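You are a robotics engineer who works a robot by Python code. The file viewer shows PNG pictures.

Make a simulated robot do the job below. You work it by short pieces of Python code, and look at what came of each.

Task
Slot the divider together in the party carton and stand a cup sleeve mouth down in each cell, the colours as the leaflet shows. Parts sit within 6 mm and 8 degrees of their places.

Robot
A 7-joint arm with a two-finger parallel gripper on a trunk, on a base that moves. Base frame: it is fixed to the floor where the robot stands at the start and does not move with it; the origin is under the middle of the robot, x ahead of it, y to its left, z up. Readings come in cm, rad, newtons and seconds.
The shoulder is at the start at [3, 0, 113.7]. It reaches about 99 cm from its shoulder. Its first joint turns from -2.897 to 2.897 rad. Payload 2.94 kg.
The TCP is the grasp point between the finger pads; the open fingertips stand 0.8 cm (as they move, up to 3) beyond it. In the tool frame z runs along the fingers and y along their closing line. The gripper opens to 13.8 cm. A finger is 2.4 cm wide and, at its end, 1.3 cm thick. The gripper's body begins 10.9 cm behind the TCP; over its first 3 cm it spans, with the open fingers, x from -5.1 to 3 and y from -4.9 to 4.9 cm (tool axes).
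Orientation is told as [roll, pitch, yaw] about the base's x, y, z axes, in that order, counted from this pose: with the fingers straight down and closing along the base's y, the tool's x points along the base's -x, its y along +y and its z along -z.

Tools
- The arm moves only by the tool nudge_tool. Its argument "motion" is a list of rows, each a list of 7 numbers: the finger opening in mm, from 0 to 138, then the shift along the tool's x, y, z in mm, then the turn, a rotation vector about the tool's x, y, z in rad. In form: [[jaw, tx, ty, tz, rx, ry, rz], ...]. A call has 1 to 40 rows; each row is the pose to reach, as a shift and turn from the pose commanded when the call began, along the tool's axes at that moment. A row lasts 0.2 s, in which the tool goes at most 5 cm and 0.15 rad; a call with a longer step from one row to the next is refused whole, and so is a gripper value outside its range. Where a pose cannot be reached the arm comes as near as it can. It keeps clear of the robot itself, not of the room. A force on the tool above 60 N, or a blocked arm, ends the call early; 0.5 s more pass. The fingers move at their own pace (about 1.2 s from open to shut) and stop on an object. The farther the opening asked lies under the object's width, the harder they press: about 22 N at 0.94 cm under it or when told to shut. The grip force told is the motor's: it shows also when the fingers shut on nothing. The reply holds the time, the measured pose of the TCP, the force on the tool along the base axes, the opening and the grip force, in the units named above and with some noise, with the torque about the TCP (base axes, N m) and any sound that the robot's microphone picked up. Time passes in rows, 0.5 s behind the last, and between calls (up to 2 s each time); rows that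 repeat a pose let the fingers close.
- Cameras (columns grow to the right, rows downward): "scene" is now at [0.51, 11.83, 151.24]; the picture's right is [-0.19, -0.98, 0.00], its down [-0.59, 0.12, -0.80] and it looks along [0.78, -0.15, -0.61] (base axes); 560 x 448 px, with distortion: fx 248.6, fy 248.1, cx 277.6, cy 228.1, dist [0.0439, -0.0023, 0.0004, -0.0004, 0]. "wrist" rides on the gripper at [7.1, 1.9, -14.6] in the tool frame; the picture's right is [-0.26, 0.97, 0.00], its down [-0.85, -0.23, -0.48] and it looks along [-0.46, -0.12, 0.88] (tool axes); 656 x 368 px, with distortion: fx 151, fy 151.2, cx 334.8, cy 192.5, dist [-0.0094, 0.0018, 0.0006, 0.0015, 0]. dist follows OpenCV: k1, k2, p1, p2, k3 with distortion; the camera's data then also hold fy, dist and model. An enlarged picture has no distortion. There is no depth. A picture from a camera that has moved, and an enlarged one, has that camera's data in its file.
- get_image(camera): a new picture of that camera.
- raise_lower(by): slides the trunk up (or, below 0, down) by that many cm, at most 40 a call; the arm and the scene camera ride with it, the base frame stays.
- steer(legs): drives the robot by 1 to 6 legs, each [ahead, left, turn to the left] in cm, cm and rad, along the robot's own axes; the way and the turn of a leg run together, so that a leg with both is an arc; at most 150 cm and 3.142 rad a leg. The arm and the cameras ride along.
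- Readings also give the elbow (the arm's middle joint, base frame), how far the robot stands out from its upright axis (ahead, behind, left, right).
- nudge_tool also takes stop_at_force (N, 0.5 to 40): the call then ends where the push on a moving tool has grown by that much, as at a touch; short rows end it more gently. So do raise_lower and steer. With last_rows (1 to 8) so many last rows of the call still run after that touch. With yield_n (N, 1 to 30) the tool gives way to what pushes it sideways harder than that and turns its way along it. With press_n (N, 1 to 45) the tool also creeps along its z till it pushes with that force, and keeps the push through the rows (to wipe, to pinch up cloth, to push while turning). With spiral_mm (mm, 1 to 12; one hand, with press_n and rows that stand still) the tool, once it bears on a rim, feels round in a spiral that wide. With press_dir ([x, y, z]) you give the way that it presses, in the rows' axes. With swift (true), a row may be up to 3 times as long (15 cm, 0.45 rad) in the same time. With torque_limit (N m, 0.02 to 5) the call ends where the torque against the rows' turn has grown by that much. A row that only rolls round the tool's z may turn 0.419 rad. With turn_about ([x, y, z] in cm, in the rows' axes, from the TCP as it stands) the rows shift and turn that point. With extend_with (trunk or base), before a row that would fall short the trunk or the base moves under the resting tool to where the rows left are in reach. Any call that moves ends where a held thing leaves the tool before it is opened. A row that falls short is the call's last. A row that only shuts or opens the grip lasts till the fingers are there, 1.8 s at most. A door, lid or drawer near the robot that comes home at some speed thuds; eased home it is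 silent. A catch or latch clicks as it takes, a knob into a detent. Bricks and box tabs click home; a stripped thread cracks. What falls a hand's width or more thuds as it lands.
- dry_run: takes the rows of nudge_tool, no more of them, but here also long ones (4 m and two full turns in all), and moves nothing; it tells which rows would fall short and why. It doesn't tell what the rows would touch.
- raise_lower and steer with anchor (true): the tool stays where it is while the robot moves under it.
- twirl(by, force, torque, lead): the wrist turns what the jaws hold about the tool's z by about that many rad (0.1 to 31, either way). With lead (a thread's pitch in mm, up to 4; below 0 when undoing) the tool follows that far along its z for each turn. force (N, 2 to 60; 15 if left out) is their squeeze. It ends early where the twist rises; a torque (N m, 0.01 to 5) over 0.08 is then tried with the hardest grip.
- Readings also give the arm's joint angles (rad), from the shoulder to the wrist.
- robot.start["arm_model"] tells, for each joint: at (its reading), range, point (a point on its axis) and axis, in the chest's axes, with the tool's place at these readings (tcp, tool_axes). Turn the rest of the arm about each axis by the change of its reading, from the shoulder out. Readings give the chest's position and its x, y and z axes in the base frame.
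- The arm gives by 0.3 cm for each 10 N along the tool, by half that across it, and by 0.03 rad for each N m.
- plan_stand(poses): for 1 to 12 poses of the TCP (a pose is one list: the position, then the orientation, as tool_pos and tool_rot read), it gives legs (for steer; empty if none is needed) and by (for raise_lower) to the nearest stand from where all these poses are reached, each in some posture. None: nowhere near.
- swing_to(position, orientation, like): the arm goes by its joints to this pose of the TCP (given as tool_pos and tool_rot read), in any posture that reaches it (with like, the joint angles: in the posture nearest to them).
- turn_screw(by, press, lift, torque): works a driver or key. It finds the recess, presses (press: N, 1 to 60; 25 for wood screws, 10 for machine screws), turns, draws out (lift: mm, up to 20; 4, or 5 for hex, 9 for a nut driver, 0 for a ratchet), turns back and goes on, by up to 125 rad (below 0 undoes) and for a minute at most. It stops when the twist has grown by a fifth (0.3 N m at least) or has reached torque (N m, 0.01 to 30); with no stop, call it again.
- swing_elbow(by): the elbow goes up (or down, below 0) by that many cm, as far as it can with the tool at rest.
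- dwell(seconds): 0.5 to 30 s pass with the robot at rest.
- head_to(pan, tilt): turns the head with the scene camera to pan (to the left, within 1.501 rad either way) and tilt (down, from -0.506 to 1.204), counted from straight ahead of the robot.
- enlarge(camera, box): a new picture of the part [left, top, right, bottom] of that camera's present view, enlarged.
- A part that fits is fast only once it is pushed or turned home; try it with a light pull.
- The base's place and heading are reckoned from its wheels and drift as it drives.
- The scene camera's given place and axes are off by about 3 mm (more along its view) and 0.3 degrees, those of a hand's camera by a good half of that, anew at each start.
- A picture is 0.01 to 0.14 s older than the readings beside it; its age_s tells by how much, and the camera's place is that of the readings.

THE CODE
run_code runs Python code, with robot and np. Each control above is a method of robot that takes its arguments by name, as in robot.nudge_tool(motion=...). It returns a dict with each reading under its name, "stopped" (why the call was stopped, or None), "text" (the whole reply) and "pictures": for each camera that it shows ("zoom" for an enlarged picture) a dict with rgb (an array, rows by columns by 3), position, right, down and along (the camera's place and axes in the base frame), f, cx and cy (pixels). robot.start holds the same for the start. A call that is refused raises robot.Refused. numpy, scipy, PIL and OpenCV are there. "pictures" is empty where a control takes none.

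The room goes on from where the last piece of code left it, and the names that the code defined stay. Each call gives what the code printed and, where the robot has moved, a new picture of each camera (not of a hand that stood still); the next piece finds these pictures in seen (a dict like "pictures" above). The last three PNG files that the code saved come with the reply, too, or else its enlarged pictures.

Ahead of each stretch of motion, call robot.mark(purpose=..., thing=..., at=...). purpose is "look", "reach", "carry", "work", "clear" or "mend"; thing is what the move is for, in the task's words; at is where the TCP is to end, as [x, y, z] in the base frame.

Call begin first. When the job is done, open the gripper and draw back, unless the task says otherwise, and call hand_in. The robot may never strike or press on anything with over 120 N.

Request:
begin()

```text
The code runs in /workdir/runs/start0.
clock: 0.0
tool_pos: [31.33, -33.83, 108.14]
tool_rot: [-0.001, 0.0, 0.0]
wrist_force: [0.3, 0.3, -0.4]
ft_torque: [-0.02, -0.02, -0.02]
opening: 13.79
finger_force: 0.0
joint angles: [1.042, 0.23, 0.195, 1.81, -0.051, 1.105, -0.829]
elbow: [9.48, -9.63, 147.97]
trunk travel left (down, up): [-35.7, 9.6]
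robot x, y, heading: [0.39, 0.33, 0.002]
stands out: [36.5, 28.3, 28.3, 43.2]
chest position: [-0.06, -0.02, 113.59]
chest axes: [[1.0, 0.0, 0.0], [0.0, 1.0, 0.0], [0.0, 0.0, 1.0]]
head pan, tilt: [-0.194, 0.651]
at 0 s; pictures: scene, wrist
```

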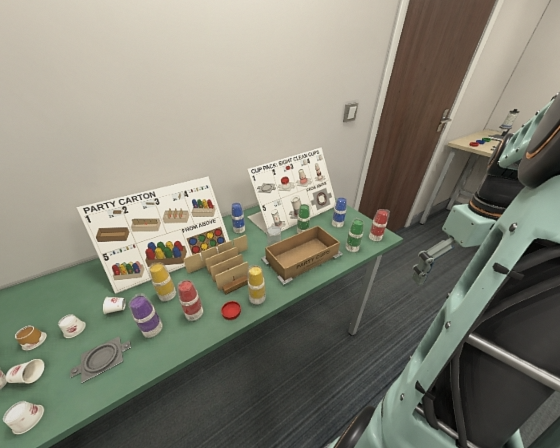

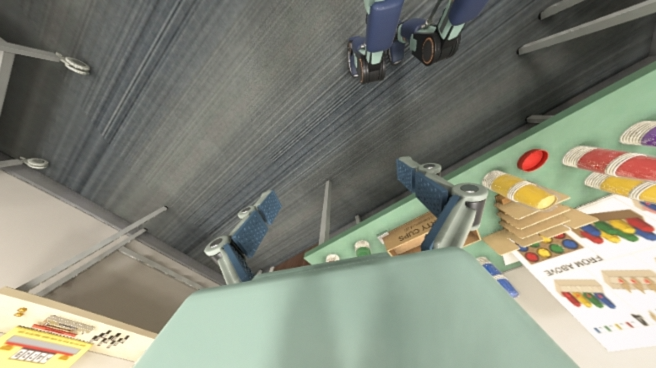

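```python
import numpy as np, cv2
from PIL import Image
print(robot.start.keys())
print(robot.start["arm_model"])
p=robot.start["pictures"]["scene"]
print({k:v for k,v in p.items() if k!='rgb'})
r=robot.enlarge(camera="scene", box=[70,170,240,300])
print(r["text"])
z=r["pictures"]["zoom"]; print({k:v for k,v in z.items() if k!='rgb'}, z['rgb'].shape)
r=robot.enlarge(camera="scene", box=[235,135,345,245])
r=robot.enlarge(camera="scene", box=[170,190,400,330])
```

```text
dict_keys(['stopped', 'text', 'clock', 'tool_pos', 'tool_rot', 'wrist_force', 'ft_torque', 'opening', 'finger_force', 'joint angles', 'elbow', 'trunk travel left (down, up)', 'robot x, y, heading', 'stands out', 'chest position', 'chest axes', 'head pan, tilt', 'pictures', 'arm_model'])
{'at': [1.04196, 0.23056, 0.19618, 1.8106, -0.04992, 1.10532, -0.82833], 'range': [[-2.86234, 2.86234], [-1.46608, 2.05949], [-2.56563, 2.56563], [0.03491, 2.56563], [-2.86234, 2.86234], [-2.00713, 2.00713], [-3.00197, 3.00197]], 'point': [[3.0, 0.0, -14.0], [3.0, 0.0, 0.0], [4.25, -2.13, 10.51], [9.38, -9.59, 34.28], [17.05, -18.21, 32.3], [31.43, -33.88, 21.62], [31.43, -33.88, 14.62]], 'axis': [[0.0, 0.0, -1.0], [0.8634, 0.5045, 0.0], [0.1153, -0.1973, 0.9735], [0.7511, 0.6587, 0.0445], [0.604, -0.6584, -0.449], [0.7369, 0.676, 0.0], [-0.0001, 0.0, -1.0]], 'slides': [False, False, False, False, False, False, False], 'tcp': [31.43, -33.88, -5.58], 'tool_axes': [[-1.0, 0.0, 0.0001], [0.0, 1.0, 0.0], [-0.0001, 0.0, -1.0]]}
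{'position': array([  0.51,  11.83, 151.24]), 'right': array([-0.1929, -0.9812,  0.    ]), 'down': array([-0.5946,  0.1169, -0.7955]), 'along': array([ 0.7806, -0.1535, -0.6059]), 'f': 248.6, 'cx': 277.6, 'cy': 228.1, 'fy': 248.1, 'dist': array([ 0.0439, -0.0023,  0.0004, -0.0004,  0.    ]), 'model': 'radial', 'age_s': 0.081}
3.41 times; it has an f, cx and cy of its own
{'position': array([  0.51,  11.83, 151.24]), 'right': array([-0.1929, -0.9812,  0.    ]), 'down': array([-0.5946,  0.1169, -0.7955]), 'along': array([ 0.7806, -0.1535, -0.6059]), 'f': 847.2, 'cx': 687.5, 'cy': 199.4, 'age_s': 0.081} (445, 560, 3)
at 0 s; pictures: 002_zoom.png, 003_zoom.png, 004_zoom.png
```

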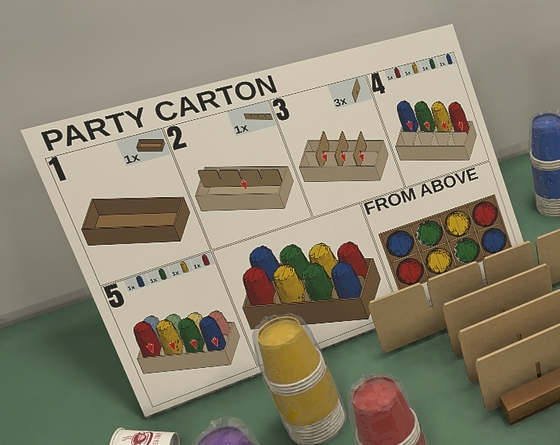

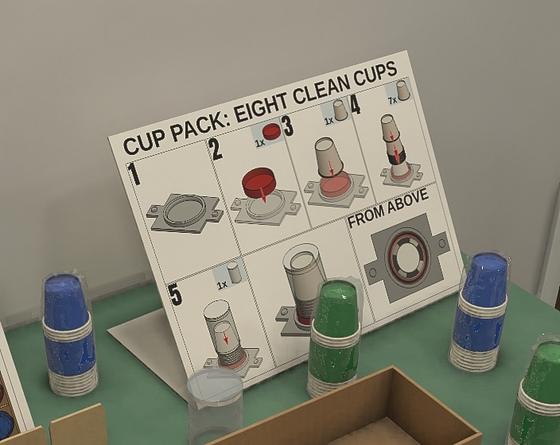

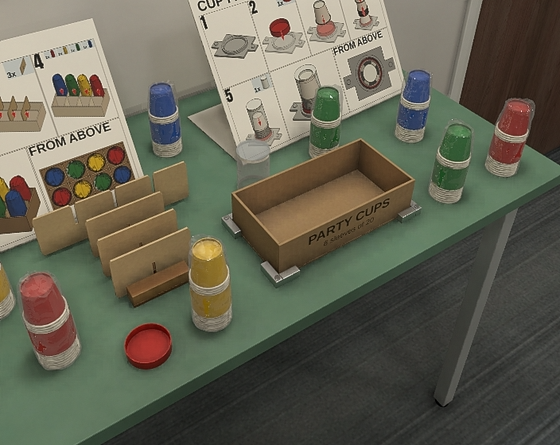

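```python
Z={}
def zoom(box,name=None,cam="scene",save=None):
    r=robot.enlarge(camera=cam, box=box)
    z=r["pictures"]["zoom"]
    if name: Z[name]=z
    return z
zoom([120,190,195,250],'a')
zoom([165,170,240,260],'b')
zoom([175,225,265,305],'c')
```

```text
at 0 s; pictures: 005_zoom.png, 006_zoom.png, 007_zoom.png
```

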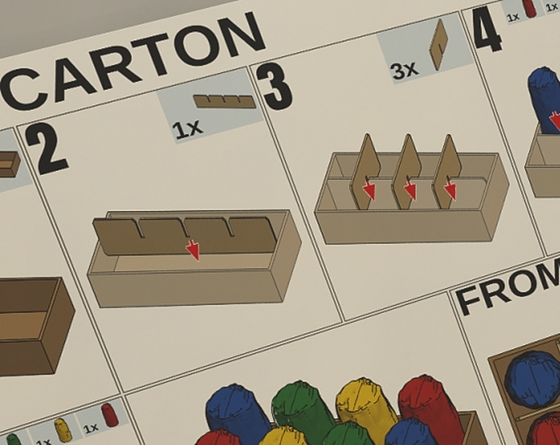

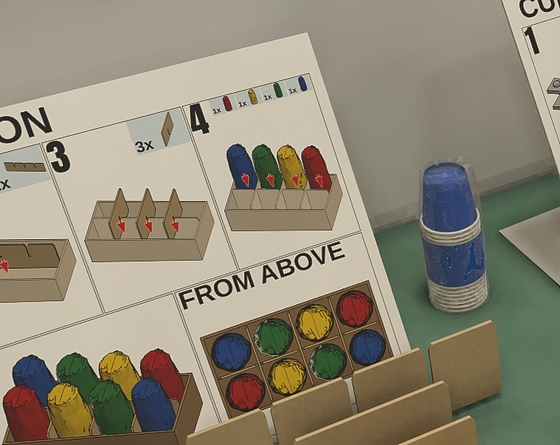

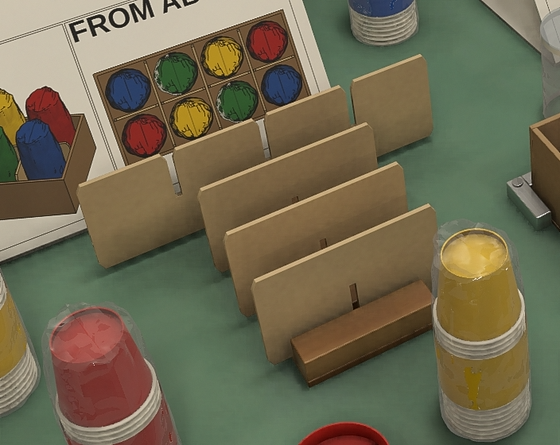

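```python
zoom([255,215,350,295],'d')
zoom([115,250,215,345],'e')
zoom([325,185,405,260],'f')
```

```text
at 0 s; pictures: 008_zoom.png, 009_zoom.png, 010_zoom.png
```

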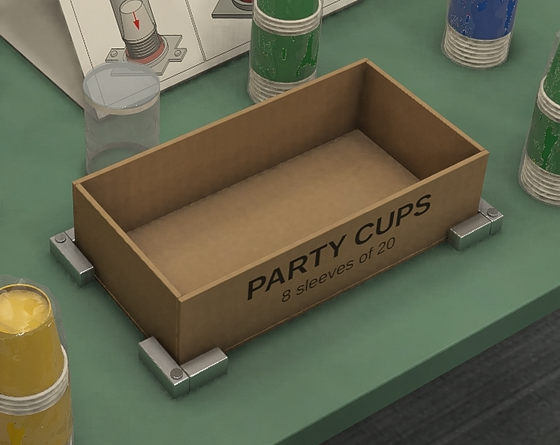

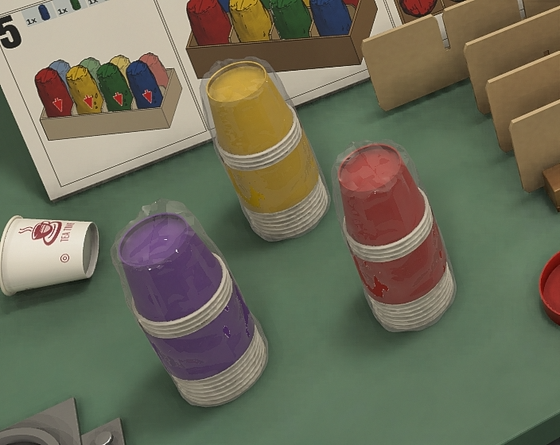

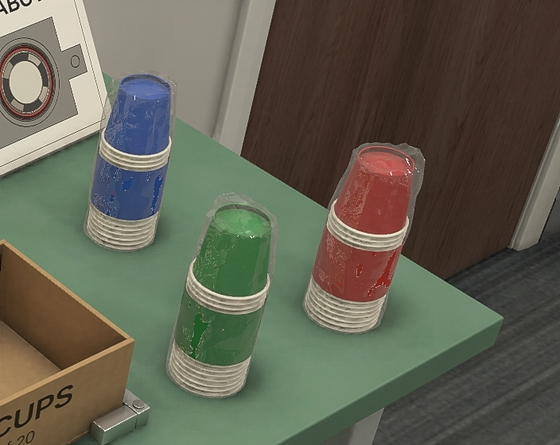

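```python
zoom([470,130,656,270],'w1',cam='wrist')
zoom([300,190,500,290],'w2',cam='wrist')
for k in ('w1','w2'): print({a:b for a,b in Z[k].items() if a!='rgb'},Z[k]['rgb'].shape)
print({a:b for a,b in robot.start['pictures']['wrist'].items() if a!='rgb'})
```

```text
{'position': array([ 24.28, -31.87, 122.72]), 'right': array([0.2624, 0.965 , 0.001 ]), 'down': array([ 0.8485, -0.2312,  0.4761]), 'along': array([ 0.4595, -0.1241, -0.8794]), 'f': 400.0, 'cx': -258.7, 'cy': 167.1, 'age_s': 0.071} (373, 656, 3)
{'position': array([ 24.28, -31.87, 122.72]), 'right': array([0.2624, 0.965 , 0.001 ]), 'down': array([ 0.8485, -0.2312,  0.4761]), 'along': array([ 0.4595, -0.1241, -0.8794]), 'f': 493.0, 'cx': 114.3, 'cy': 31.0, 'age_s': 0.071} (373, 656, 3)
{'position': array([ 24.28, -31.87, 122.72]), 'right': array([0.2624, 0.965 , 0.001 ]), 'down': array([ 0.8485, -0.2312,  0.4761]), 'along': array([ 0.4595, -0.1241, -0.8794]), 'f': 151.0, 'cx': 334.8, 'cy': 192.5, 'fy': 151.2, 'dist': array([-0.0094,  0.0018,  0.0006,  0.0015,  0.    ]), 'model': 'radial', 'age_s': 0.071}
at 0 s; pictures: 011_zoom.png, 012_zoom.png
```

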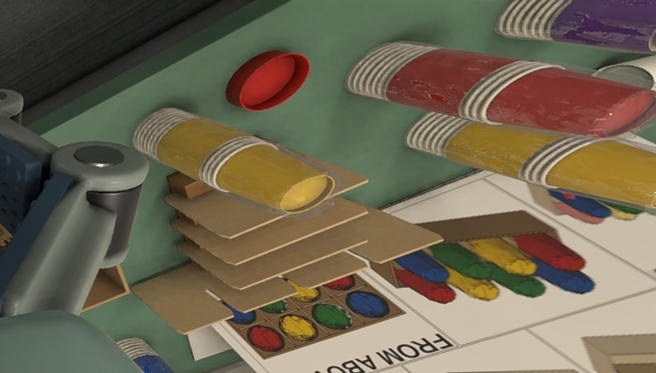

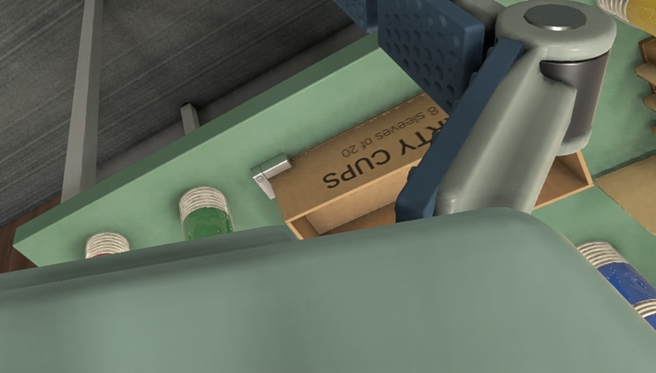

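```python
def ray(p,u,v):
    if 'dist' in p:
        K=np.array([[p['f'],0,p['cx']],[0,p.get('fy',p['f']),p['cy']],[0,0,1.]])
        x,y=cv2.undistortPoints(np.array([[[u,v]]],float),K,np.array(p['dist'],float))[0,0]
    else:
        x=(u-p['cx'])/p['f']; y=(v-p['cy'])/p['f']
    d=x*np.array(p['right'])+y*np.array(p['down'])+np.array(p['along'])
    return np.array(p['position'],float), d/np.linalg.norm(d)
def proj(p,X):
    X=np.atleast_2d(np.array(X,float))-np.array(p['position'])
    c=np.stack([X@p['right'],X@p['down'],X@p['along']],1)
    x=c[:,0]/c[:,2]; y=c[:,1]/c[:,2]
    if 'dist' in p:
        k1,k2,p1,p2,k3=p['dist']; r2=x*x+y*y; s=1+k1*r2+k2*r2**2+k3*r2**3
        xd=x*s+2*p1*x*y+p2*(r2+2*x*x); yd=y*s+p1*(r2+2*y*y)+2*p2*x*y
        return np.stack([p['f']*xd+p['cx'],p.get('fy',p['f'])*yd+p['cy']],1)
    return np.stack([p['f']*x+p['cx'],p['f']*y+p['cy']],1)
def onz(p,u,v,z):
    o,d=ray(p,u,v); return o+d*(z-o[2])/d[2]
def tri(obs):
    A=np.zeros((3,3)); b=np.zeros(3); R=[]
    for p,u,v in obs:
        o,d=ray(p,u,v); M=np.eye(3)-np.outer(d,d); A+=M; b+=M@o; R.append((o,M))
    X=np.linalg.solve(A,b)
    return X,[round(float(np.linalg.norm(M@(X-o))),2) for o,M in R]
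np.set_printoptions(precision=2,suppress=True,linewidth=150)
print('table corner',tri([(Z['f'],503,316),(Z['w2'],14,246)]))
print('carton top FR',tri([(Z['d'],489,152),(Z['w2'],286,222)]))
print('carton top BL',tri([(Z['d'],73,183),(Z['w2'],592,186)]))
print('yellow top',tri([(Z['c'],474,253),(Z['w1'],305,193)]))
print('long strip top left',tri([(Z['c'],77,186),(Z['w1'],444,240)]))
print('long strip top right',tri([(Z['c'],426,54),(Z['w1'],183,334)]))
print('s1 top left',tri([(Z['c'],252,282),(Z['w1'],368,181)]))
print('s2 top left',tri([(Z['c'],224,234),(Z['w1'],368,211)]))
print('s3 top left',tri([(Z['c'],198,190),(Z['w1'],368,240)]))
print('s2 top right',tri([(Z['c'],402,162),(Z['w1'],232,238)]))
print('s3 top right',tri([(Z['c'],371,123),(Z['w1'],235,263)]))
```

```text
table corner (array([ 72.57, -58.05,  81.23]), [0.25, 0.25])
carton top FR (array([ 67.54, -25.87,  88.65]), [0.07, 0.07])
carton top BL (array([70.36,  2.85, 88.42]), [0.04, 0.04])
yellow top (array([53.48,  8.39, 94.82]), [0.06, 0.06])
long strip top left (array([69.11, 31.99, 89.62]), [0.09, 0.09])
long strip top right (array([77.77,  9.08, 89.8 ]), [0.03, 0.03])
s1 top left (array([58.8 , 21.12, 89.6 ]), [0.07, 0.07])
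s2 top left (array([62.95, 22.8 , 89.6 ]), [0.01, 0.01])
s3 top left (array([67.2 , 24.48, 89.59]), [0.02, 0.02])
s2 top right (array([65.13, 11.72, 89.71]), [1.36, 1.36])
s3 top right (array([69.49, 13.44, 89.46]), [1.38, 1.38])
at 0 s; pictures: none, as the robot has not moved
```

```python
zt=81.3
d=Z['d'];c=Z['c'];e=Z['e'];f=Z['f'];b=Z['b']
C=[onz(d,*uv,88.5) for uv in [(179,301),(489,152),(367,58),(73,183)]]
for x in C: print('carton',x)
print([np.linalg.norm(C[i]-C[(i+1)%4]) for i in range(4)], np.degrees(np.arctan2(*(C[0]-C[1])[1::-1])),np.degrees(np.arctan2(*(C[3]-C[2])[1::-1])))
for n,a,bb in [('L',(77,186),(426,54)),('s3',(198,190),(371,123)),('s2',(224,234),(402,162)),('s1',(252,282),(434,204))]:
    A=onz(c,*a,89.6);B=onz(c,*bb,89.6); print(n,A,B,(A+B)/2,np.linalg.norm(A-B),np.degrees(np.arctan2(*(A-B)[1::-1])))
for n,p,uv in [('y1',c,(474,253)),('y2',e,(237,81)),('r1',e,(370,166)),('pur',e,(155,240)),('b1',b,(447,172)),('b2',f,(143,87)),('g1',f,(241,220)),('r2',f,(386,160))]:
    print(n,onz(p,*uv,94.8))
S=robot.start['pictures']['scene']
print('g2',onz(S,304,206,94.8))
for uv in [(403,238),(300,300),(200,355),(100,412),(0,290),(240,218)]: print('table',onz(S,*uv,zt))
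print(onz(f,503,316,zt),onz(f,280,445,zt),onz(d,300,445,zt),onz(d,560,285,zt))
print('clear tube',onz(d,121,85,91),onz(d,121,85,93))
```

```text
carton [58.23 -1.85 88.5 ]
carton [ 67.81 -26.    88.5 ]
carton [ 79.91 -21.18  88.5 ]
carton [70.2   2.87 88.5 ]
[np.float64(25.98545874105879), np.float64(13.026692751995014), np.float64(25.93630913445292), np.float64(12.872180658322078)] 111.64008084110529 111.98145260709872
L [69.   31.99 89.6 ] [78.06  9.07 89.6 ] [73.53 20.53 89.6 ] 24.6496721614617 111.56235460619774
s3 [67.16 24.47 89.6 ] [71.43 13.36 89.6 ] [69.3  18.92 89.6 ] 11.90093045404125 111.03799654579085
s2 [62.96 22.8  89.6 ] [67.25 11.65 89.6 ] [65.11 17.22 89.6 ] 11.945479089753926 111.04085401101801
s1 [58.7  21.12 89.6 ] [63.05 10.   89.6 ] [60.88 15.56 89.6 ] 11.935099340337281 111.3874590409291
y1 [53.58  8.38 94.8 ]
y2 [60.94 37.93 94.8 ]
r1 [51.88 28.68 94.8 ]
pur [48.67 40.26 94.8 ]
b1 [92.72 11.46 94.8 ]
b2 [ 88.11 -34.01  94.8 ]
g1 [ 71.03 -33.66  94.8 ]
r2 [ 75.68 -46.61  94.8 ]
g2 [ 86.27 -16.44  94.8 ]
table [ 73.04 -58.28  81.3 ]
table [50.04 -5.57 81.3 ]
table [38.07 26.2  81.3 ]
table [29.76 47.77 81.3 ]
table [74.86 92.58 81.3 ]
table [102.2   10.61  81.3 ]
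[ 72.84 -58.22  81.3 ] [ 63.49 -35.69  81.3 ] [51.65 -8.16 81.3 ] [ 61.23 -29.67  81.3 ]
clear tube [77.05 -1.72 91.  ] [74.51 -1.27 93.  ]
at 0 s; pictures: none, as the robot has not moved
```

```python
zoom([300,0,520,120],'w3',cam='wrist')
zoom([480,0,656,140],'w4',cam='wrist')
zoom([280,230,560,448],'g')
```

```text
at 0 s; pictures: 013_zoom.png, 014_zoom.png, 015_zoom.png
```

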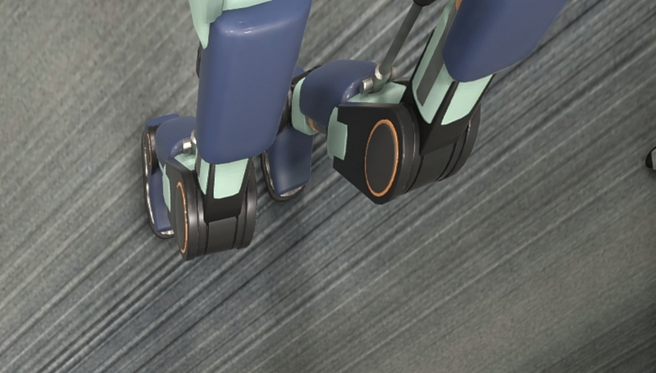

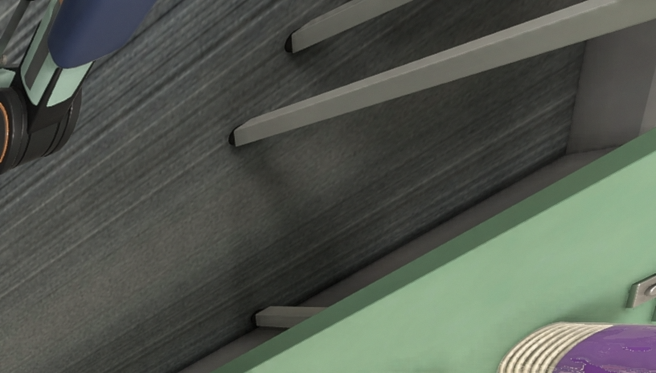

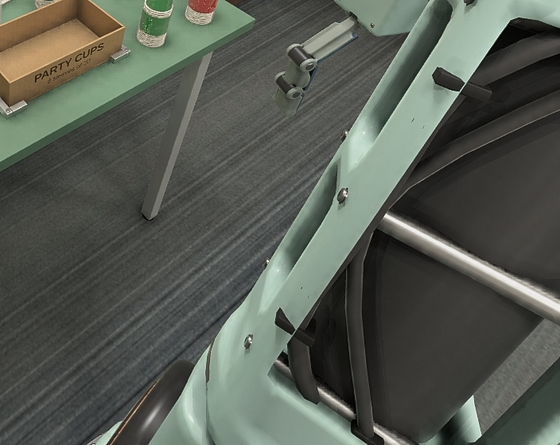

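```python
zoom([180,235,235,280],'h')
zoom([205,250,260,295],'i')
zoom([262,222,322,270],'j')
```

```text
at 0 s; pictures: 016_zoom.png, 017_zoom.png, 018_zoom.png
```

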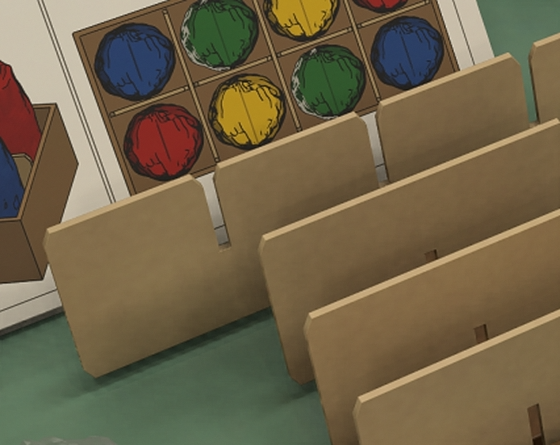

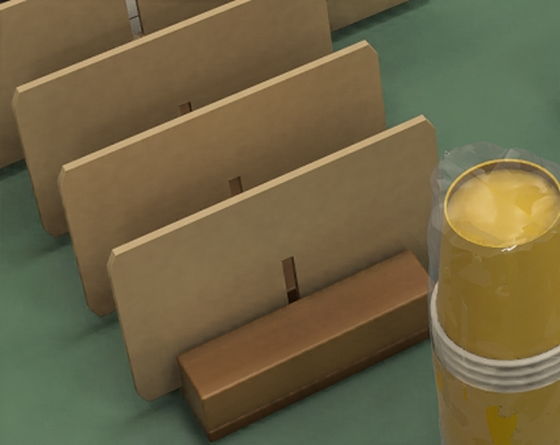

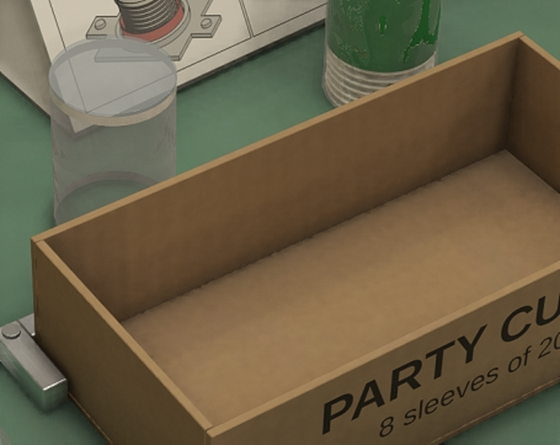

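```python
th=np.radians(21.6); U=np.array([np.cos(th),np.sin(th),0]); V=np.array([-np.sin(th),np.cos(th),0])
def uvz(X): return np.array([X@U,X@V,X[2]])
def onplane(p,u,v,n,dd):
    o,d=ray(p,u,v); return o+d*(dd-o@n)/(d@n)
h=Z['h'];i_=Z['i']
uL=onz(h,120,206,89.6)@U
print('uL',uL)
for n,uv in [('top front edge',(120,209)),('left top ch',(44,247)),('left top',(50,234)),('bot-left',(84,371)),('bot',(97,378)),('slot1 L top',(193,181)),('slot1 L ch',(202,187)),('slot1 R ch',(213,178)),('slot1 R top',(218,169)),('slot bottom L',(220,255)),('slot bottom R',(232,250)),('slot2 L top',(356,119)),('s2 R top',(381,107))]:
    print(n,uvz(onplane(h,*uv,U,uL-0.1)))
u1=onz(i_,270,184,89.6)@U
print(u1)
for n,uv in [('top',(270,187)),('tl',(113,256)),('tl ch',(108,270)),('bl ch',(136,396)),('bl',(149,401)),('tr',(426,122)),('tr ch',(436,129)),('slot top L',(282,261)),('slot top R',(294,256))]:
    print(n,uvz(onplane(i_,*uv,U,u1-0.15)))
print('thick',uvz(onz(i_,270,180,89.6)),uvz(onz(i_,270,187,89.6)))
j=Z['j']
print('floor back',uvz(onplane(j,121,321,U,65.9)),uvz(onplane(j,506,150,U,65.9)))
for uv in [(32,238),(42,240),(205,431),(212,425),(519,34),(519,40)]: print(uvz(onz(j,*uv,88.5)))

from scipy.spatial.transform import Rotation as Rot
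AM=robot.start['arm_model']
q0=np.array(AM['at']); PT=np.array(AM['point']); AX=np.array(AM['axis']); AX/=np.linalg.norm(AX,axis=1)[:,None]; RG=np.array(AM['range'])
def fk(q,full=False):
    R=np.eye(3); t=np.zeros(3); pts=[]
    for k in range(7):
        pts.append(R@PT[k]+t)
        Rk=Rot.from_rotvec(AX[k]*(q[k]-q0[k])).as_matrix()
        t=R@(PT[k]-Rk@PT[k])+t; R=R@Rk
    P=R@np.array(AM['tcp'])+t; T=R@np.array(AM['tool_axes']).T
    return (P,T,pts) if full else (P,T)
print(fk(q0)); print(fk(np.zeros(7),True))
```

```text
uL 75.76824172180899
top front edge [75.67  1.71 89.55]
left top ch [75.67  4.53 89.15]
left top [75.67  4.21 89.62]
bot-left [75.67  4.51 82.71]
bot [75.67  4.15 82.11]
slot1 L top [75.67 -0.99 89.57]
slot1 L ch [75.67 -1.24 89.14]
slot1 R ch [75.67 -1.7  89.36]
slot1 R top [75.67 -1.95 89.68]
slot bottom L [75.67 -1.26 85.65]
slot bottom R [75.67 -1.73 85.66]
slot2 L top [75.67 -7.27 89.57]
s2 R top [75.67 -8.28 89.69]
62.36651632854881
top [62.22 -7.7  89.62]
tl [62.22 -2.07 89.57]
tl ch [62.22 -1.81 89.05]
bl ch [62.22 -1.8  82.59]
bl [62.22 -2.2  82.05]
tr [ 62.22 -13.62  89.51]
tr ch [ 62.22 -13.97  88.97]
slot top L [62.22 -7.7  85.92]
slot top R [62.22 -8.16 85.9 ]
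thick [62.54 -7.84 89.6 ] [62.24 -7.71 89.6 ]
floor back [ 65.9  -27.13  82.23] [ 65.9  -48.48  82.2 ]
[ 66.41 -23.22  88.5 ]
[ 66.09 -23.5   88.5 ]
[ 53.73 -23.18  88.5 ]
[ 53.84 -23.57  88.5 ]
[ 66.41 -48.9   88.5 ]
[ 66.06 -48.61  88.5 ]
(array([ 31.43, -33.88,  -5.58]), array([[-1.,  0., -0.],
       [ 0.,  1.,  0.],
       [ 0.,  0., -1.]]))
(array([ 3. ,  0. , 98.2]), array([[ 1.,  0., -0.],
       [-0.,  1., -0.],
       [ 0.,  0.,  1.]]), [array([  3.,   0., -14.]), array([3., 0., 0.]), array([ 3. ,  0. , 10.8]), array([ 6.43,  0.  , 36.  ]), array([ 3.01, -0.  , 47.2 ]), array([ 3.01,  0.  , 71.  ]), array([ 3.01,  0.  , 78.  ])])
at 0 s; pictures: none, as the robot has not moved
```

```python
g=Z['g']
for uv in [(255,21),(150,82),(60,134),(0,167)]: print('edge',uvz(onz(g,*uv,zt)))
print('leg',uvz(onz(g,150,217,0)))
for uv in [(113,294),(160,275)]: print('leaf1 bottom',uvz(onz(S,*uv,zt)))
W=robot.start['pictures']['wrist']
print('leaf1 BL',uvz(onz(e,52,199,zt)), 'BR?',uvz(onz(Z['c'],335,95,zt)))
print('leaf2 foot',uvz(onz(b,498,231,zt)))
print('leaf2 bottom', uvz(onz(d,100,130,zt)),uvz(onz(d,240,55,zt)),uvz(onz(d,350,5,zt)))
print('tube', uvz(onz(j,114,205,zt)))
for zz in (90,91,92): print(uvz(onz(j,114,80,zz)))
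print('wall',uvz(onz(b,400,215,zt)))
def table2base(u,v,z): return u*U+v*V+np.array([0,0,z])
poses=[]
for (u_,v_,z_,yw,pt) in [(75.8,-7.8,88,np.pi/2,0),(75.8,-7.8,100,np.pi/2,0),(60,-36,88,0,0),(70.6,12.7,108,0.5,0),(53,-71.3,92,-0.7,0),(69.3,-64.2,108,-0.7,0),(52.9,-12,92,0,0),(90.4,-23.7,108,0,-0.3)]:
    poses.append(list(map(float,table2base(u_,v_,z_)))+[0.0,float(pt),float(yw+th)])
r=robot.plan_stand(poses=poses); print(r['text'])
```

```text
edge [ 45.8  -80.18  81.3 ]
edge [ 45.29 -48.86  81.3 ]
edge [ 45.   -27.76  81.3 ]
edge [ 45.08 -15.99  81.3 ]
leg [ 51.93 -76.33   0.  ]
leaf1 bottom [81.18 28.04 81.3 ]
leaf1 bottom [81.47 13.08 81.3 ]
leaf1 BL [81.25 27.35 81.3 ] BR? [ 84.77 -16.25  81.3 ]
leaf2 foot [ 98.05 -31.19  81.3 ]
leaf2 bottom [ 77.64 -32.05  81.3 ] [ 79.73 -47.21  81.3 ] [ 80.5  -59.85  81.3 ]
tube [ 73.4  -31.46  81.3 ]
[ 71.84 -30.58  90.  ]
[ 70.75 -29.9   91.  ]
[ 69.65 -29.22  92.  ]
wall [105.99 -24.12  81.3 ]
legs: [[37.5, -15.0, 0.0], [0.0, 0.0, 0.262]]
by: 0.0
at 0 s; pictures: scene, wrist
```

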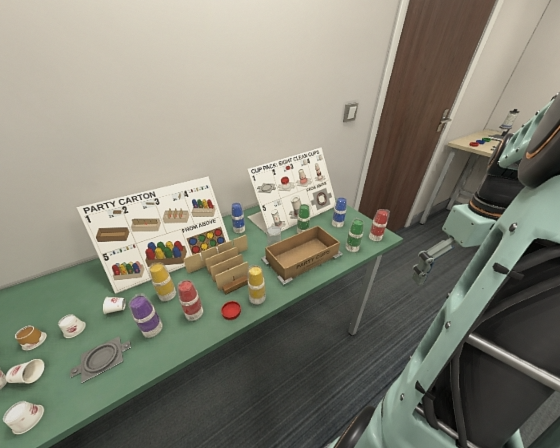

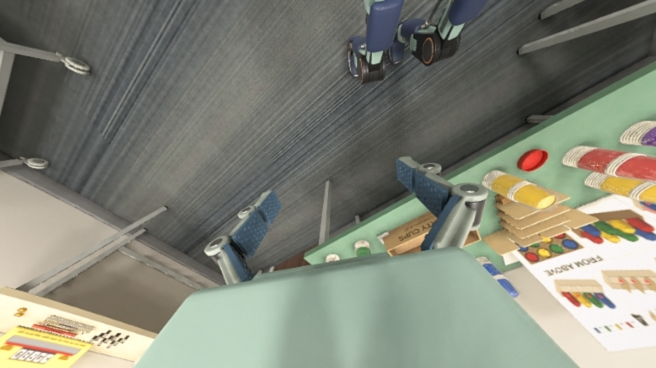

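```python
from scipy.optimize import least_squares
R0=np.diag([-1.,1,-1])
def Rrpy(r,p,y): return Rot.from_euler('xyz',[r,p,y]).as_matrix()@R0
def ik(P,T,qi,w=0.02):
    def res(q):
        p,t=fk(q); return np.r_[p-P,30*Rot.from_matrix(T.T@t).as_rotvec(),w*(q-qi)]
    s=least_squares(res,np.clip(qi,RG[:,0]+1e-3,RG[:,1]-1e-3),bounds=(RG[:,0],RG[:,1]))
    return s.x,np.linalg.norm(s.fun[:6])
ub,vb=15.7,-26
for n,(u_,v_,z_,yw,pt) in dict(L=(75.8,-7.8,88,np.pi/2,0),Lm=(75.8,-7.8,88,-np.pi/2,0),Lup=(75.8,-7.8,104,np.pi/2,0),C=(60,-36,88,0,0),y2=(70.6,12.7,108,0.5,0),r2=(53,-71.3,92,-0.7,0),b2=(69.3,-64.2,108,-0.7,0),y1=(52.9,-12,92,0,0),g2=(74.1,-47.2,108,0,0),b1=(90.4,-23.7,108,0,-0.3),b1l=(90.4,-23.7,92,0,-0.3),b1c=(63,-26.7,92,0,-0.3)).items():
    P=np.array([u_-ub,v_-vb,z_-113.59]); az=np.arctan2(P[1],P[0]-3)
    q,er=ik(P,Rrpy(0,pt,yw),np.array([-az,0.6,0,1.3,0,1.2,az-yw]))
    print(n,q,round(er,2),fk(q,True)[2][3]+[0,0,113.6])
print(Rrpy(0,-0.3,0))
```

```text
L [-0.31  0.89  0.    1.34  0.    0.92 -1.26] 0.0 [ 31.62   9.12 133.73]
Lm [-0.31  0.89  0.    1.34  0.    0.92  1.88] 0.0 [ 31.62   9.13 133.73]
Lup [-0.31  0.69 -0.    1.2   0.    1.25 -1.26] 0.0 [ 27.45   7.79 139.08]
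C [ 0.24  0.52  0.    2.06  0.    0.56 -0.24] 0.0 [ 23.41  -4.94 143.04]
y2 [-0.64  0.86 -0.    0.78  0.    1.5   0.14] 0.0 [ 26.72  17.69 134.4 ]
r2 [ 0.92  0.75  0.    1.48  0.    0.92 -0.22] 0.0 [ 19.26 -21.47 137.74]
b2 [ 0.65  0.8  -0.    0.89  0.    1.45  0.05] 0.0 [ 25.55 -17.02 136.18]
y1 [-0.39  0.33  0.    2.23  0.    0.58  0.39] 0.0 [ 16.75   5.63 146.57]
g2 [ 0.37  0.65 -0.    1.16  0.    1.33 -0.37] 0.0 [ 25.89  -8.76 140.19]
b1 [-0.04  0.82 -0.01  0.9  -0.01  1.12  0.04] 0.0 [ 31.56   1.08 135.76]
b1l [-0.04  0.95 -0.01  1.12 -0.01  0.77  0.04] 0.0 [ 34.29   1.22 131.69]
b1c [ 0.03  0.35  0.01  2.26  0.01  0.24 -0.03] 0.0 [ 18.41  -0.42 146.31]
[[-0.96  0.    0.3 ]
 [ 0.    1.    0.  ]
 [-0.3   0.   -0.96]]
at 0 s; pictures: none, as the robot has not moved
```

```python
tgt=table2base(15.6,-26,0)[:2]-np.array([0.39,0.33]); dth=th-0.002
Vm=np.array([[np.sin(dth)/dth,-(1-np.cos(dth))/dth],[(1-np.cos(dth))/dth,np.sin(dth)/dth]])
al=np.linalg.solve(Vm,tgt); print(al)
endtcp=table2base(15.6+31,-26-34.2,108.1)
robot.mark(purpose="reach",thing="long divider strip",at=[float(x) for x in endtcp])
r=robot.steer(legs=[[float(al[0]),float(al[1]),float(dth)]])
print(r['text']); last=r
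```

```text
[ 19.89 -22.98]
clock: 2.7
tool_pos: [65.21, -38.88, 108.18]
tool_rot: [-0.002, -0.001, 0.367]
wrist_force: [-0.2, -0.2, -0.3]
ft_torque: [0.03, -0.02, 0.0]
opening: 13.79
finger_force: 0.1
joint angles: [1.042, 0.23, 0.195, 1.81, -0.051, 1.105, -0.827]
elbow: [35.67, -24.13, 148.13]
trunk travel left (down, up): [-35.7, 9.6]
robot x, y, heading: [23.58, -18.67, 0.367]
stands out: [36.5, 28.3, 28.3, 43.2]
chest position: [23.64, -18.62, 113.83]
chest axes: [[0.9334, 0.3589, 0.0002], [-0.3589, 0.9334, 0.0], [-0.0002, -0.0001, 1.0]]
head pan, tilt: [-0.194, 0.651]
at 3 s; pictures: scene, wrist
```

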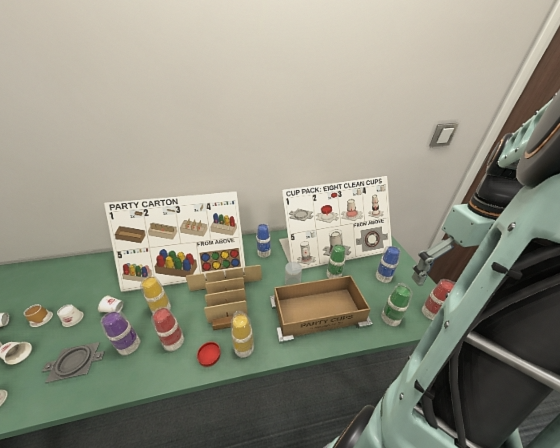

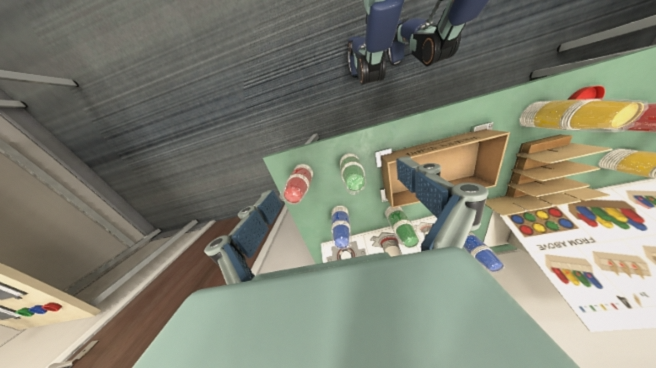

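```python
S2=seen['scene']; W2=seen['wrist']
zoom([265,262,380,350],'sc')
zoom([180,255,270,335],'ss')
zoom([370,110,520,215],'wc',cam='wrist')
```

```text
at 3 s; pictures: 023_zoom.png, 024_zoom.png, 025_zoom.png
```

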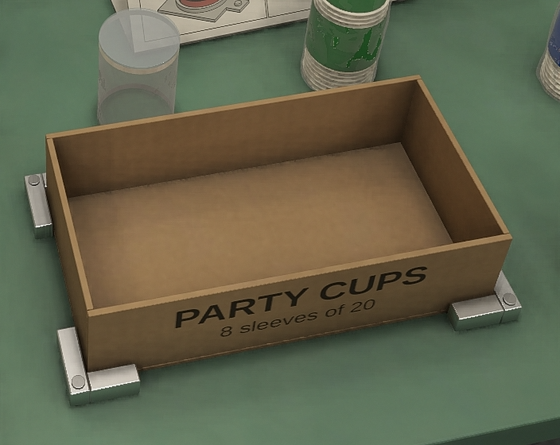

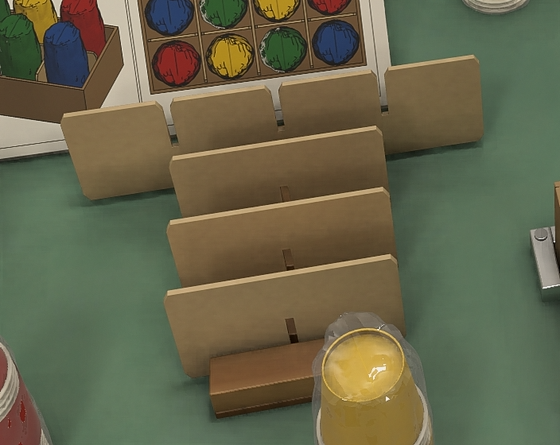

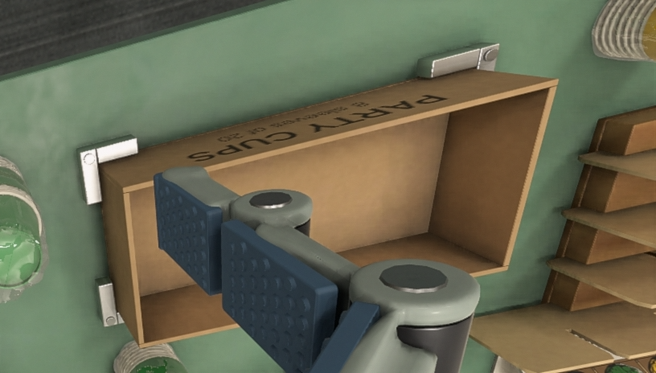

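```python
zoom([480,125,620,225],'ws',cam='wrist')
zoom([270,140,430,260],'wr',cam='wrist')
zoom([365,240,465,330],'sr')
```

```text
at 3 s; pictures: 026_zoom.png, 027_zoom.png, 028_zoom.png
```

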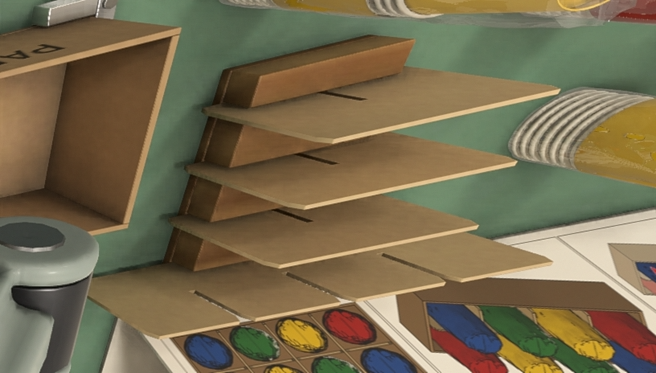

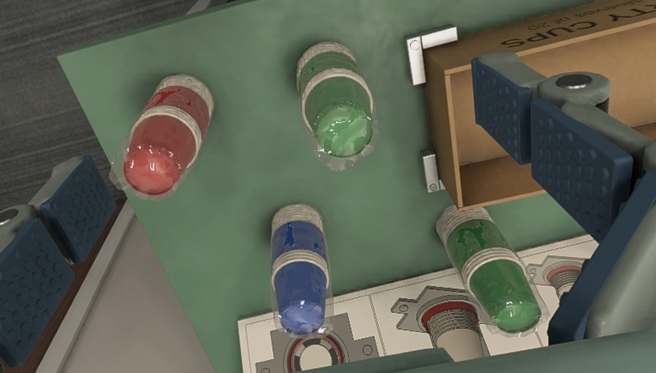

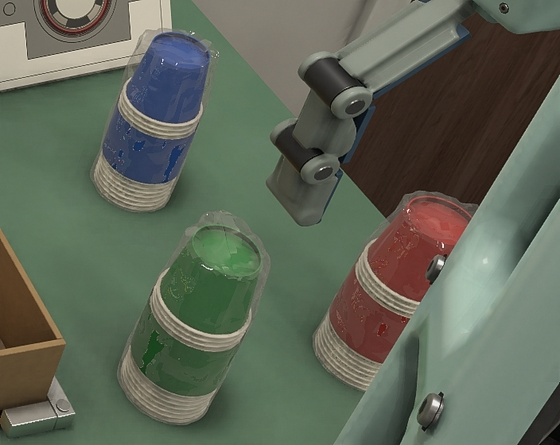

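```python
sc,ss,wc,ws,wr,sr=[Z[k] for k in ('sc','ss','wc','ws','wr','sr')]
def T(n,*obs):
    X,er=tri(obs); print(n,uvz(X),er); return X
cFL=T('FL',(sc,87,312),(wc,558,80)); cFR=T('FR',(sc,512,237),(wc,123,188)); cBR=T('BR',(sc,420,75),(wc,140,345)); cBL=T('BL',(sc,46,134),(wc,508,270))
T('floor BL',(sc,69,198),(wc,428,233))
T('L left',(ss,66,114),(ws,552,262)); T('L right',(ss,477,56),(ws,160,337))
T('s3 left',(ss,173,157),(ws,478,226)); T('s3 right',(ss,378,128),(ws,278,265))
T('s2 left',(ss,170,222),(ws,517,161)); T('s2 right',(ss,386,188),(ws,305,203))
T('s1 left',(ss,168,292),(ws,559,90)); T('s1 right',(ss,393,256),(ws,333,141))
T('g1',(sr,227,252),(wr,342,130)); T('b2',(sr,180,51),(wr,301,317)); T('r2',(sr,437,218),(wr,152,171))
```

```text
FL [ 53.08 -23.38  88.65] [0.16, 0.16]
FR [ 52.64 -49.13  88.81] [0.16, 0.16]
BR [ 65.54 -49.24  88.72] [0.24, 0.24]
BL [ 66.04 -23.53  88.61] [0.08, 0.08]
floor BL [ 64.97 -24.83  83.12] [0.01, 0.01]
L left [75.86  3.59 89.62] [0.1, 0.1]
L right [ 75.45 -20.57  89.79] [0.11, 0.11]
s3 left [71.3  -2.6  89.63] [0.1, 0.1]
s3 right [ 71.11 -14.14  89.61] [0.1, 0.1]
s2 left [66.71 -2.54 89.64] [0.1, 0.1]
s2 right [ 66.39 -14.17  89.79] [0.21, 0.21]
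s1 left [62.23 -2.54 89.66] [0.08, 0.08]
s1 right [ 62.06 -14.09  89.75] [0.05, 0.05]
g1 [ 52.54 -57.54  94.85] [0.24, 0.24]
b2 [ 68.52 -64.53  94.5 ] [0.26, 0.26]
r2 [ 51.79 -70.33  95.49] [0.31, 0.31]
at 3 s; pictures: none, as the robot has not moved
```

```python
def pose_of(r):
    return np.array(r['tool_pos'],float), Rrpy(*r['tool_rot'])
def rounded(pts,rad):
    pts=[np.array(p,float) for p in pts]; out=[pts[0]]
    if np.isscalar(rad): rad=[rad]*(len(pts)-2)
    for k in range(1,len(pts)-1):
        a,b,c=pts[k-1],pts[k],pts[k+1]
        la,lc=np.linalg.norm(b-a),np.linalg.norm(c-b)
        rr=rad[k-1]; ra,rc=(rr,rr) if np.isscalar(rr) else rr
        ra=min(ra,la*(1 if k==1 else .5)); rc=min(rc,lc*(1 if k==len(pts)-2 else .5))
        A=b+(a-b)/la*ra; Cc=b+(c-b)/lc*rc
        for t in np.linspace(0,1,30): out.append((1-t)**2*A+2*t*(1-t)*b+t*t*Cc)
    out.append(pts[-1]); out=np.array(out)
    s=np.r_[0,np.cumsum(np.linalg.norm(np.diff(out,axis=0),axis=1))]
    keep=np.r_[True,np.diff(s)>1e-9]; out=out[keep]; s=s[keep]
    ss_=np.linspace(0,s[-1],600)
    return np.stack([np.interp(ss_,s,out[:,k]) for k in range(3)],1),ss_
def smooth(x):
    x=np.clip(x,0,1); return 0.5*x+0.5*x*x*(3-2*x)
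def path(P0,Ra,pts,Rb,rad=5,rot=(0,0),vmax=4.4,wmax=0.135,acc=0.9,vfun=None):
    """poses per row. rot=(cm kept unturned at the start, at the end); speeds in cm per row"""
    X,s=rounded([P0]+list(pts),rad); L=s[-1]
    rv=Rot.from_matrix(Rb@Ra.T).as_rotvec(); ang=np.linalg.norm(rv)
    fr=smooth((s-rot[0])/max(L-rot[0]-rot[1],1e-6)); ds=s[1]
    v=np.minimum(vmax,wmax/np.maximum(np.abs(np.gradient(fr,ds))*ang,1e-9))
    d1=np.gradient(X,ds,axis=0); kap=np.linalg.norm(np.gradient(d1,ds,axis=0),axis=1)
    v=np.minimum(v,np.sqrt(1.6*acc/np.maximum(kap,1e-6)))
    if vfun is not None: v=np.minimum(v,[vfun(a,L-a) for a in s])
    v[0]=v[-1]=0.05
    for k in range(1,len(s)): v[k]=min(v[k],np.sqrt(v[k-1]**2+2*acc*ds))
    for k in range(len(s)-2,-1,-1): v[k]=min(v[k],np.sqrt(v[k+1]**2+2*acc*ds))
    t=np.r_[0,np.cumsum(2*ds/(v[1:]+v[:-1]))]; n=int(np.ceil(t[-1]))
    out=[]
    for tk in np.linspace(0,t[-1],n+1)[1:]:
        sk=np.interp(tk,t,s)
        out.append((np.array([np.interp(sk,s,X[:,k]) for k in range(3)]),Rot.from_rotvec(rv*np.interp(sk,s,fr)).as_matrix()@Ra))
    return out
def rows_of(P0,Ra,poses,jaw):
    if np.isscalar(jaw): jaw=[jaw]*len(poses)
    return [[float(jw)]+[float(x) for x in 10*Ra.T@(P-P0)]+[float(x) for x in Rot.from_matrix(Ra.T@Rk).as_rotvec()] for (P,Rk),jw in zip(poses,jaw)]
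def tb(u,v,z): return table2base(u,v,z)
def Rt(yaw_deg,pitch=0.0): return Rrpy(0,pitch,th+np.radians(yaw_deg))
def show(r):
    P,Rm=pose_of(r); rp=r['tool_rot']
    print('uvz',uvz(P),'rp',np.round(np.degrees(rp[:2]),2),'yaw',round(np.degrees(rp[2]-th),2),'F',r['wrist_force'],'T',r['ft_torque'],'open',r['opening'],r['finger_force'],'stopped',r['stopped'],'q',r['joint angles'],'t',r['clock'])
P0,Ra=pose_of(last)
goal=tb(75.65,-8.4,96.0)
ps=path(P0,Ra,[tb(73,-13,104),goal],Rt(90-0.8),rad=[(20,9)],rot=(0,2))
rows=rows_of(P0,Ra,ps,30); print(len(rows))
for P,Rk in ps: print(uvz(P))
print(robot.dry_run(motion=rows)['text'])
```

```text
20
[ 46.56 -59.73 108.14]
[ 47.22 -58.55 108.04]
[ 48.32 -56.62 107.87]
[ 49.85 -53.92 107.63]
[ 51.8  -50.47 107.32]
[ 53.93 -46.71 106.99]
[ 56.05 -42.95 106.65]
[ 58.15 -39.24 106.33]
[ 60.18 -35.65 106.01]
[ 62.19 -32.1  105.69]
[ 64.23 -28.5  105.35]
[ 66.32 -24.8  104.84]
[ 68.4  -21.14 104.08]
[ 70.22 -17.92 103.14]
[ 71.81 -15.13 102.  ]
[ 73.19 -12.7  100.63]
[ 74.33 -10.7   99.04]
[75.11 -9.34 97.49]
[75.52 -8.63 96.41]
[75.65 -8.4  96.  ]
every row is in reach
at 3 s; pictures: scene, wrist
```

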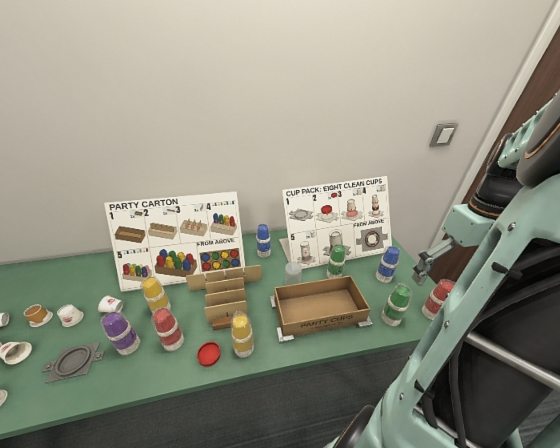

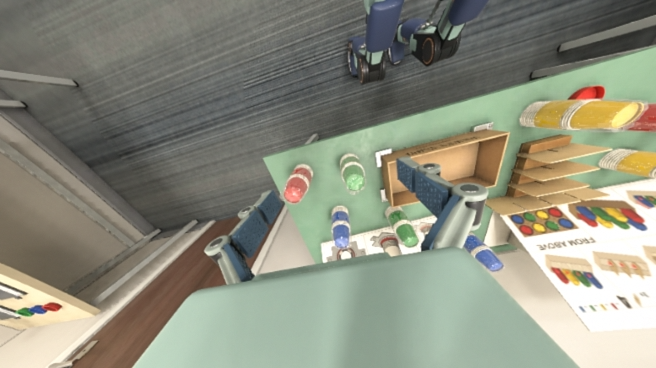

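```python
T('leaf1 TR',(S,209,177),(S2,238,192)); T('leaf1 TL',(S,76,208),(S2,105,202)); T('leaf2 TL',(S,247,168),(S2,283,189)); T('leaf2 TR',(S,322,148),(S2,387,176))
T('leaf1 TR w',(S2,238,192),(W2,590,330))
zoom([130,268,200,358],'s_left')
zoom([240,215,355,295],'s_back')
zoom([215,300,275,365],'s_y1')
for nm,bx in dict(cFL=[262,290,322,338],cFR=[325,285,385,333],cBL=[262,272,322,320],cBR=[320,262,380,310]).items(): zoom(bx,'s2_'+nm)
zoom([375,140,445,215],'w2_cR',cam='wrist'); zoom([450,120,550,200],'w2_cL',cam='wrist')
for k in ('s_left','s_back','s_y1'): Image.fromarray(Z[k]['rgb']).save(k+'.png')
```

```text
leaf1 TR [ 98.47 -16.27 106.15] [0.11, 0.11]
leaf1 TL [ 99.9   28.22 105.99] [0.17, 0.17]
leaf2 TL [ 97.15 -32.97 106.46] [0.27, 0.27]
leaf2 TR [ 99.15 -76.93 106.26] [0.13, 0.13]
leaf1 TR w [ 94.43 -16.14 108.06] [0.16, 0.16]
at 3 s; pictures: s_left.png, s_back.png, s_y1.png
```

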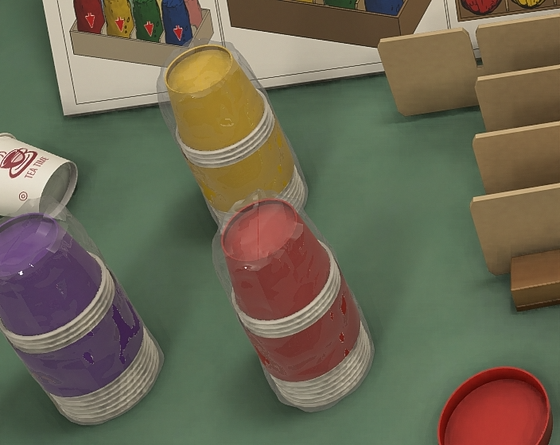

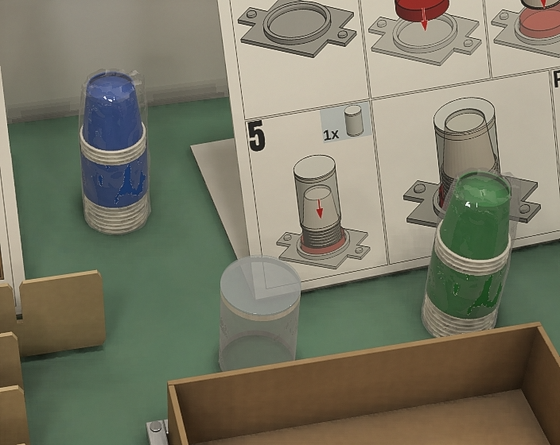

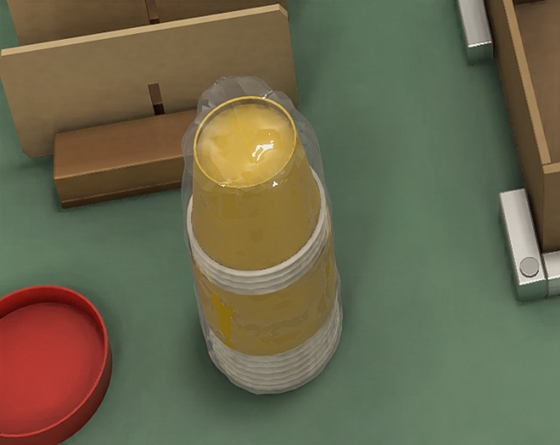

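```python
robot.mark(purpose="reach",thing="long divider strip",at=[float(x) for x in tb(75.65,-8.4,90.3)])
last=robot.nudge_tool(motion=rows); show(last); print(last['text'])
CMD=(ps[-1][0].copy(),ps[-1][1].copy())
```

```text
uvz [75.33 -8.28 95.92] rp [ 0.   -0.11] yaw 89.15 F [0.0, -1.4, -0.7] T [0.01, 0.01, 0.03] open 3.01 0.1 stopped None q [0.042, 0.853, 0.604, 1.3, -0.489, 1.134, -0.962] t 7.2
clock: 7.2
tool_pos: [73.09, 20.03, 95.92]
tool_rot: [0.0, -0.002, 1.933]
wrist_force: [0.0, -1.4, -0.7]
ft_torque: [0.01, 0.01, 0.03]
opening: 3.01
finger_force: 0.1
joint angles: [0.042, 0.853, 0.604, 1.3, -0.489, 1.134, -0.962]
elbow: [53.43, -6.57, 135.11]
joints allow a turn about the tool's z of: [4.712, -2.269]
trunk travel left (down, up): [-35.7, 9.6]
robot x, y, heading: [23.62, -18.69, 0.367]
stands out: [65.0, 28.3, 28.3, 28.3]
chest position: [23.68, -18.63, 113.82]
chest axes: [[0.9333, 0.359, 0.0], [-0.359, 0.9333, 0.0], [0.0, 0.0, 1.0]]
head pan, tilt: [-0.194, 0.651]
at 7 s; pictures: scene, wrist
```

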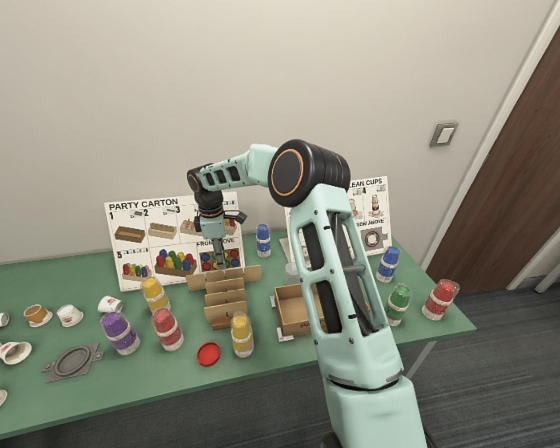

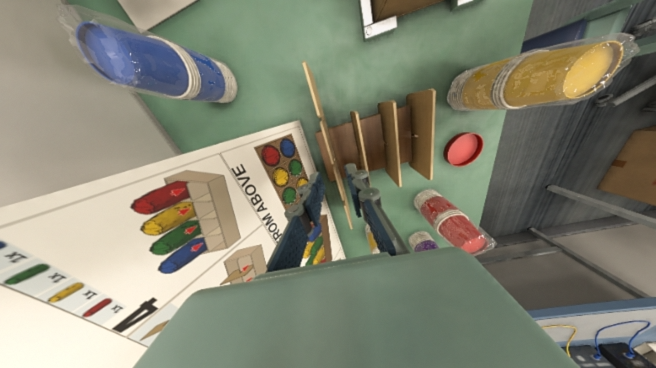

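```python
W3=seen['wrist']; S3=seen['scene']
zoom([270,140,400,240],'w3a',cam='wrist')
zoom([280,50,460,200],'w3b',cam='wrist')
zoom([185,215,265,300],'s3a')
print({a:b for a,b in W3.items() if a!='rgb'})
```

```text
{'position': array([ 73.73,  12.65, 110.46]), 'right': array([-1. , -0.1,  0. ]), 'down': array([-0.09,  0.87,  0.48]), 'along': array([-0.05,  0.47, -0.88]), 'f': 151.0, 'cx': 334.8, 'cy': 192.5, 'fy': 151.2, 'dist': array([-0.01,  0.  ,  0.  ,  0.  ,  0.  ]), 'model': 'radial', 'age_s': 0.095}
at 7 s; pictures: 042_zoom.png, 043_zoom.png, 044_zoom.png
```

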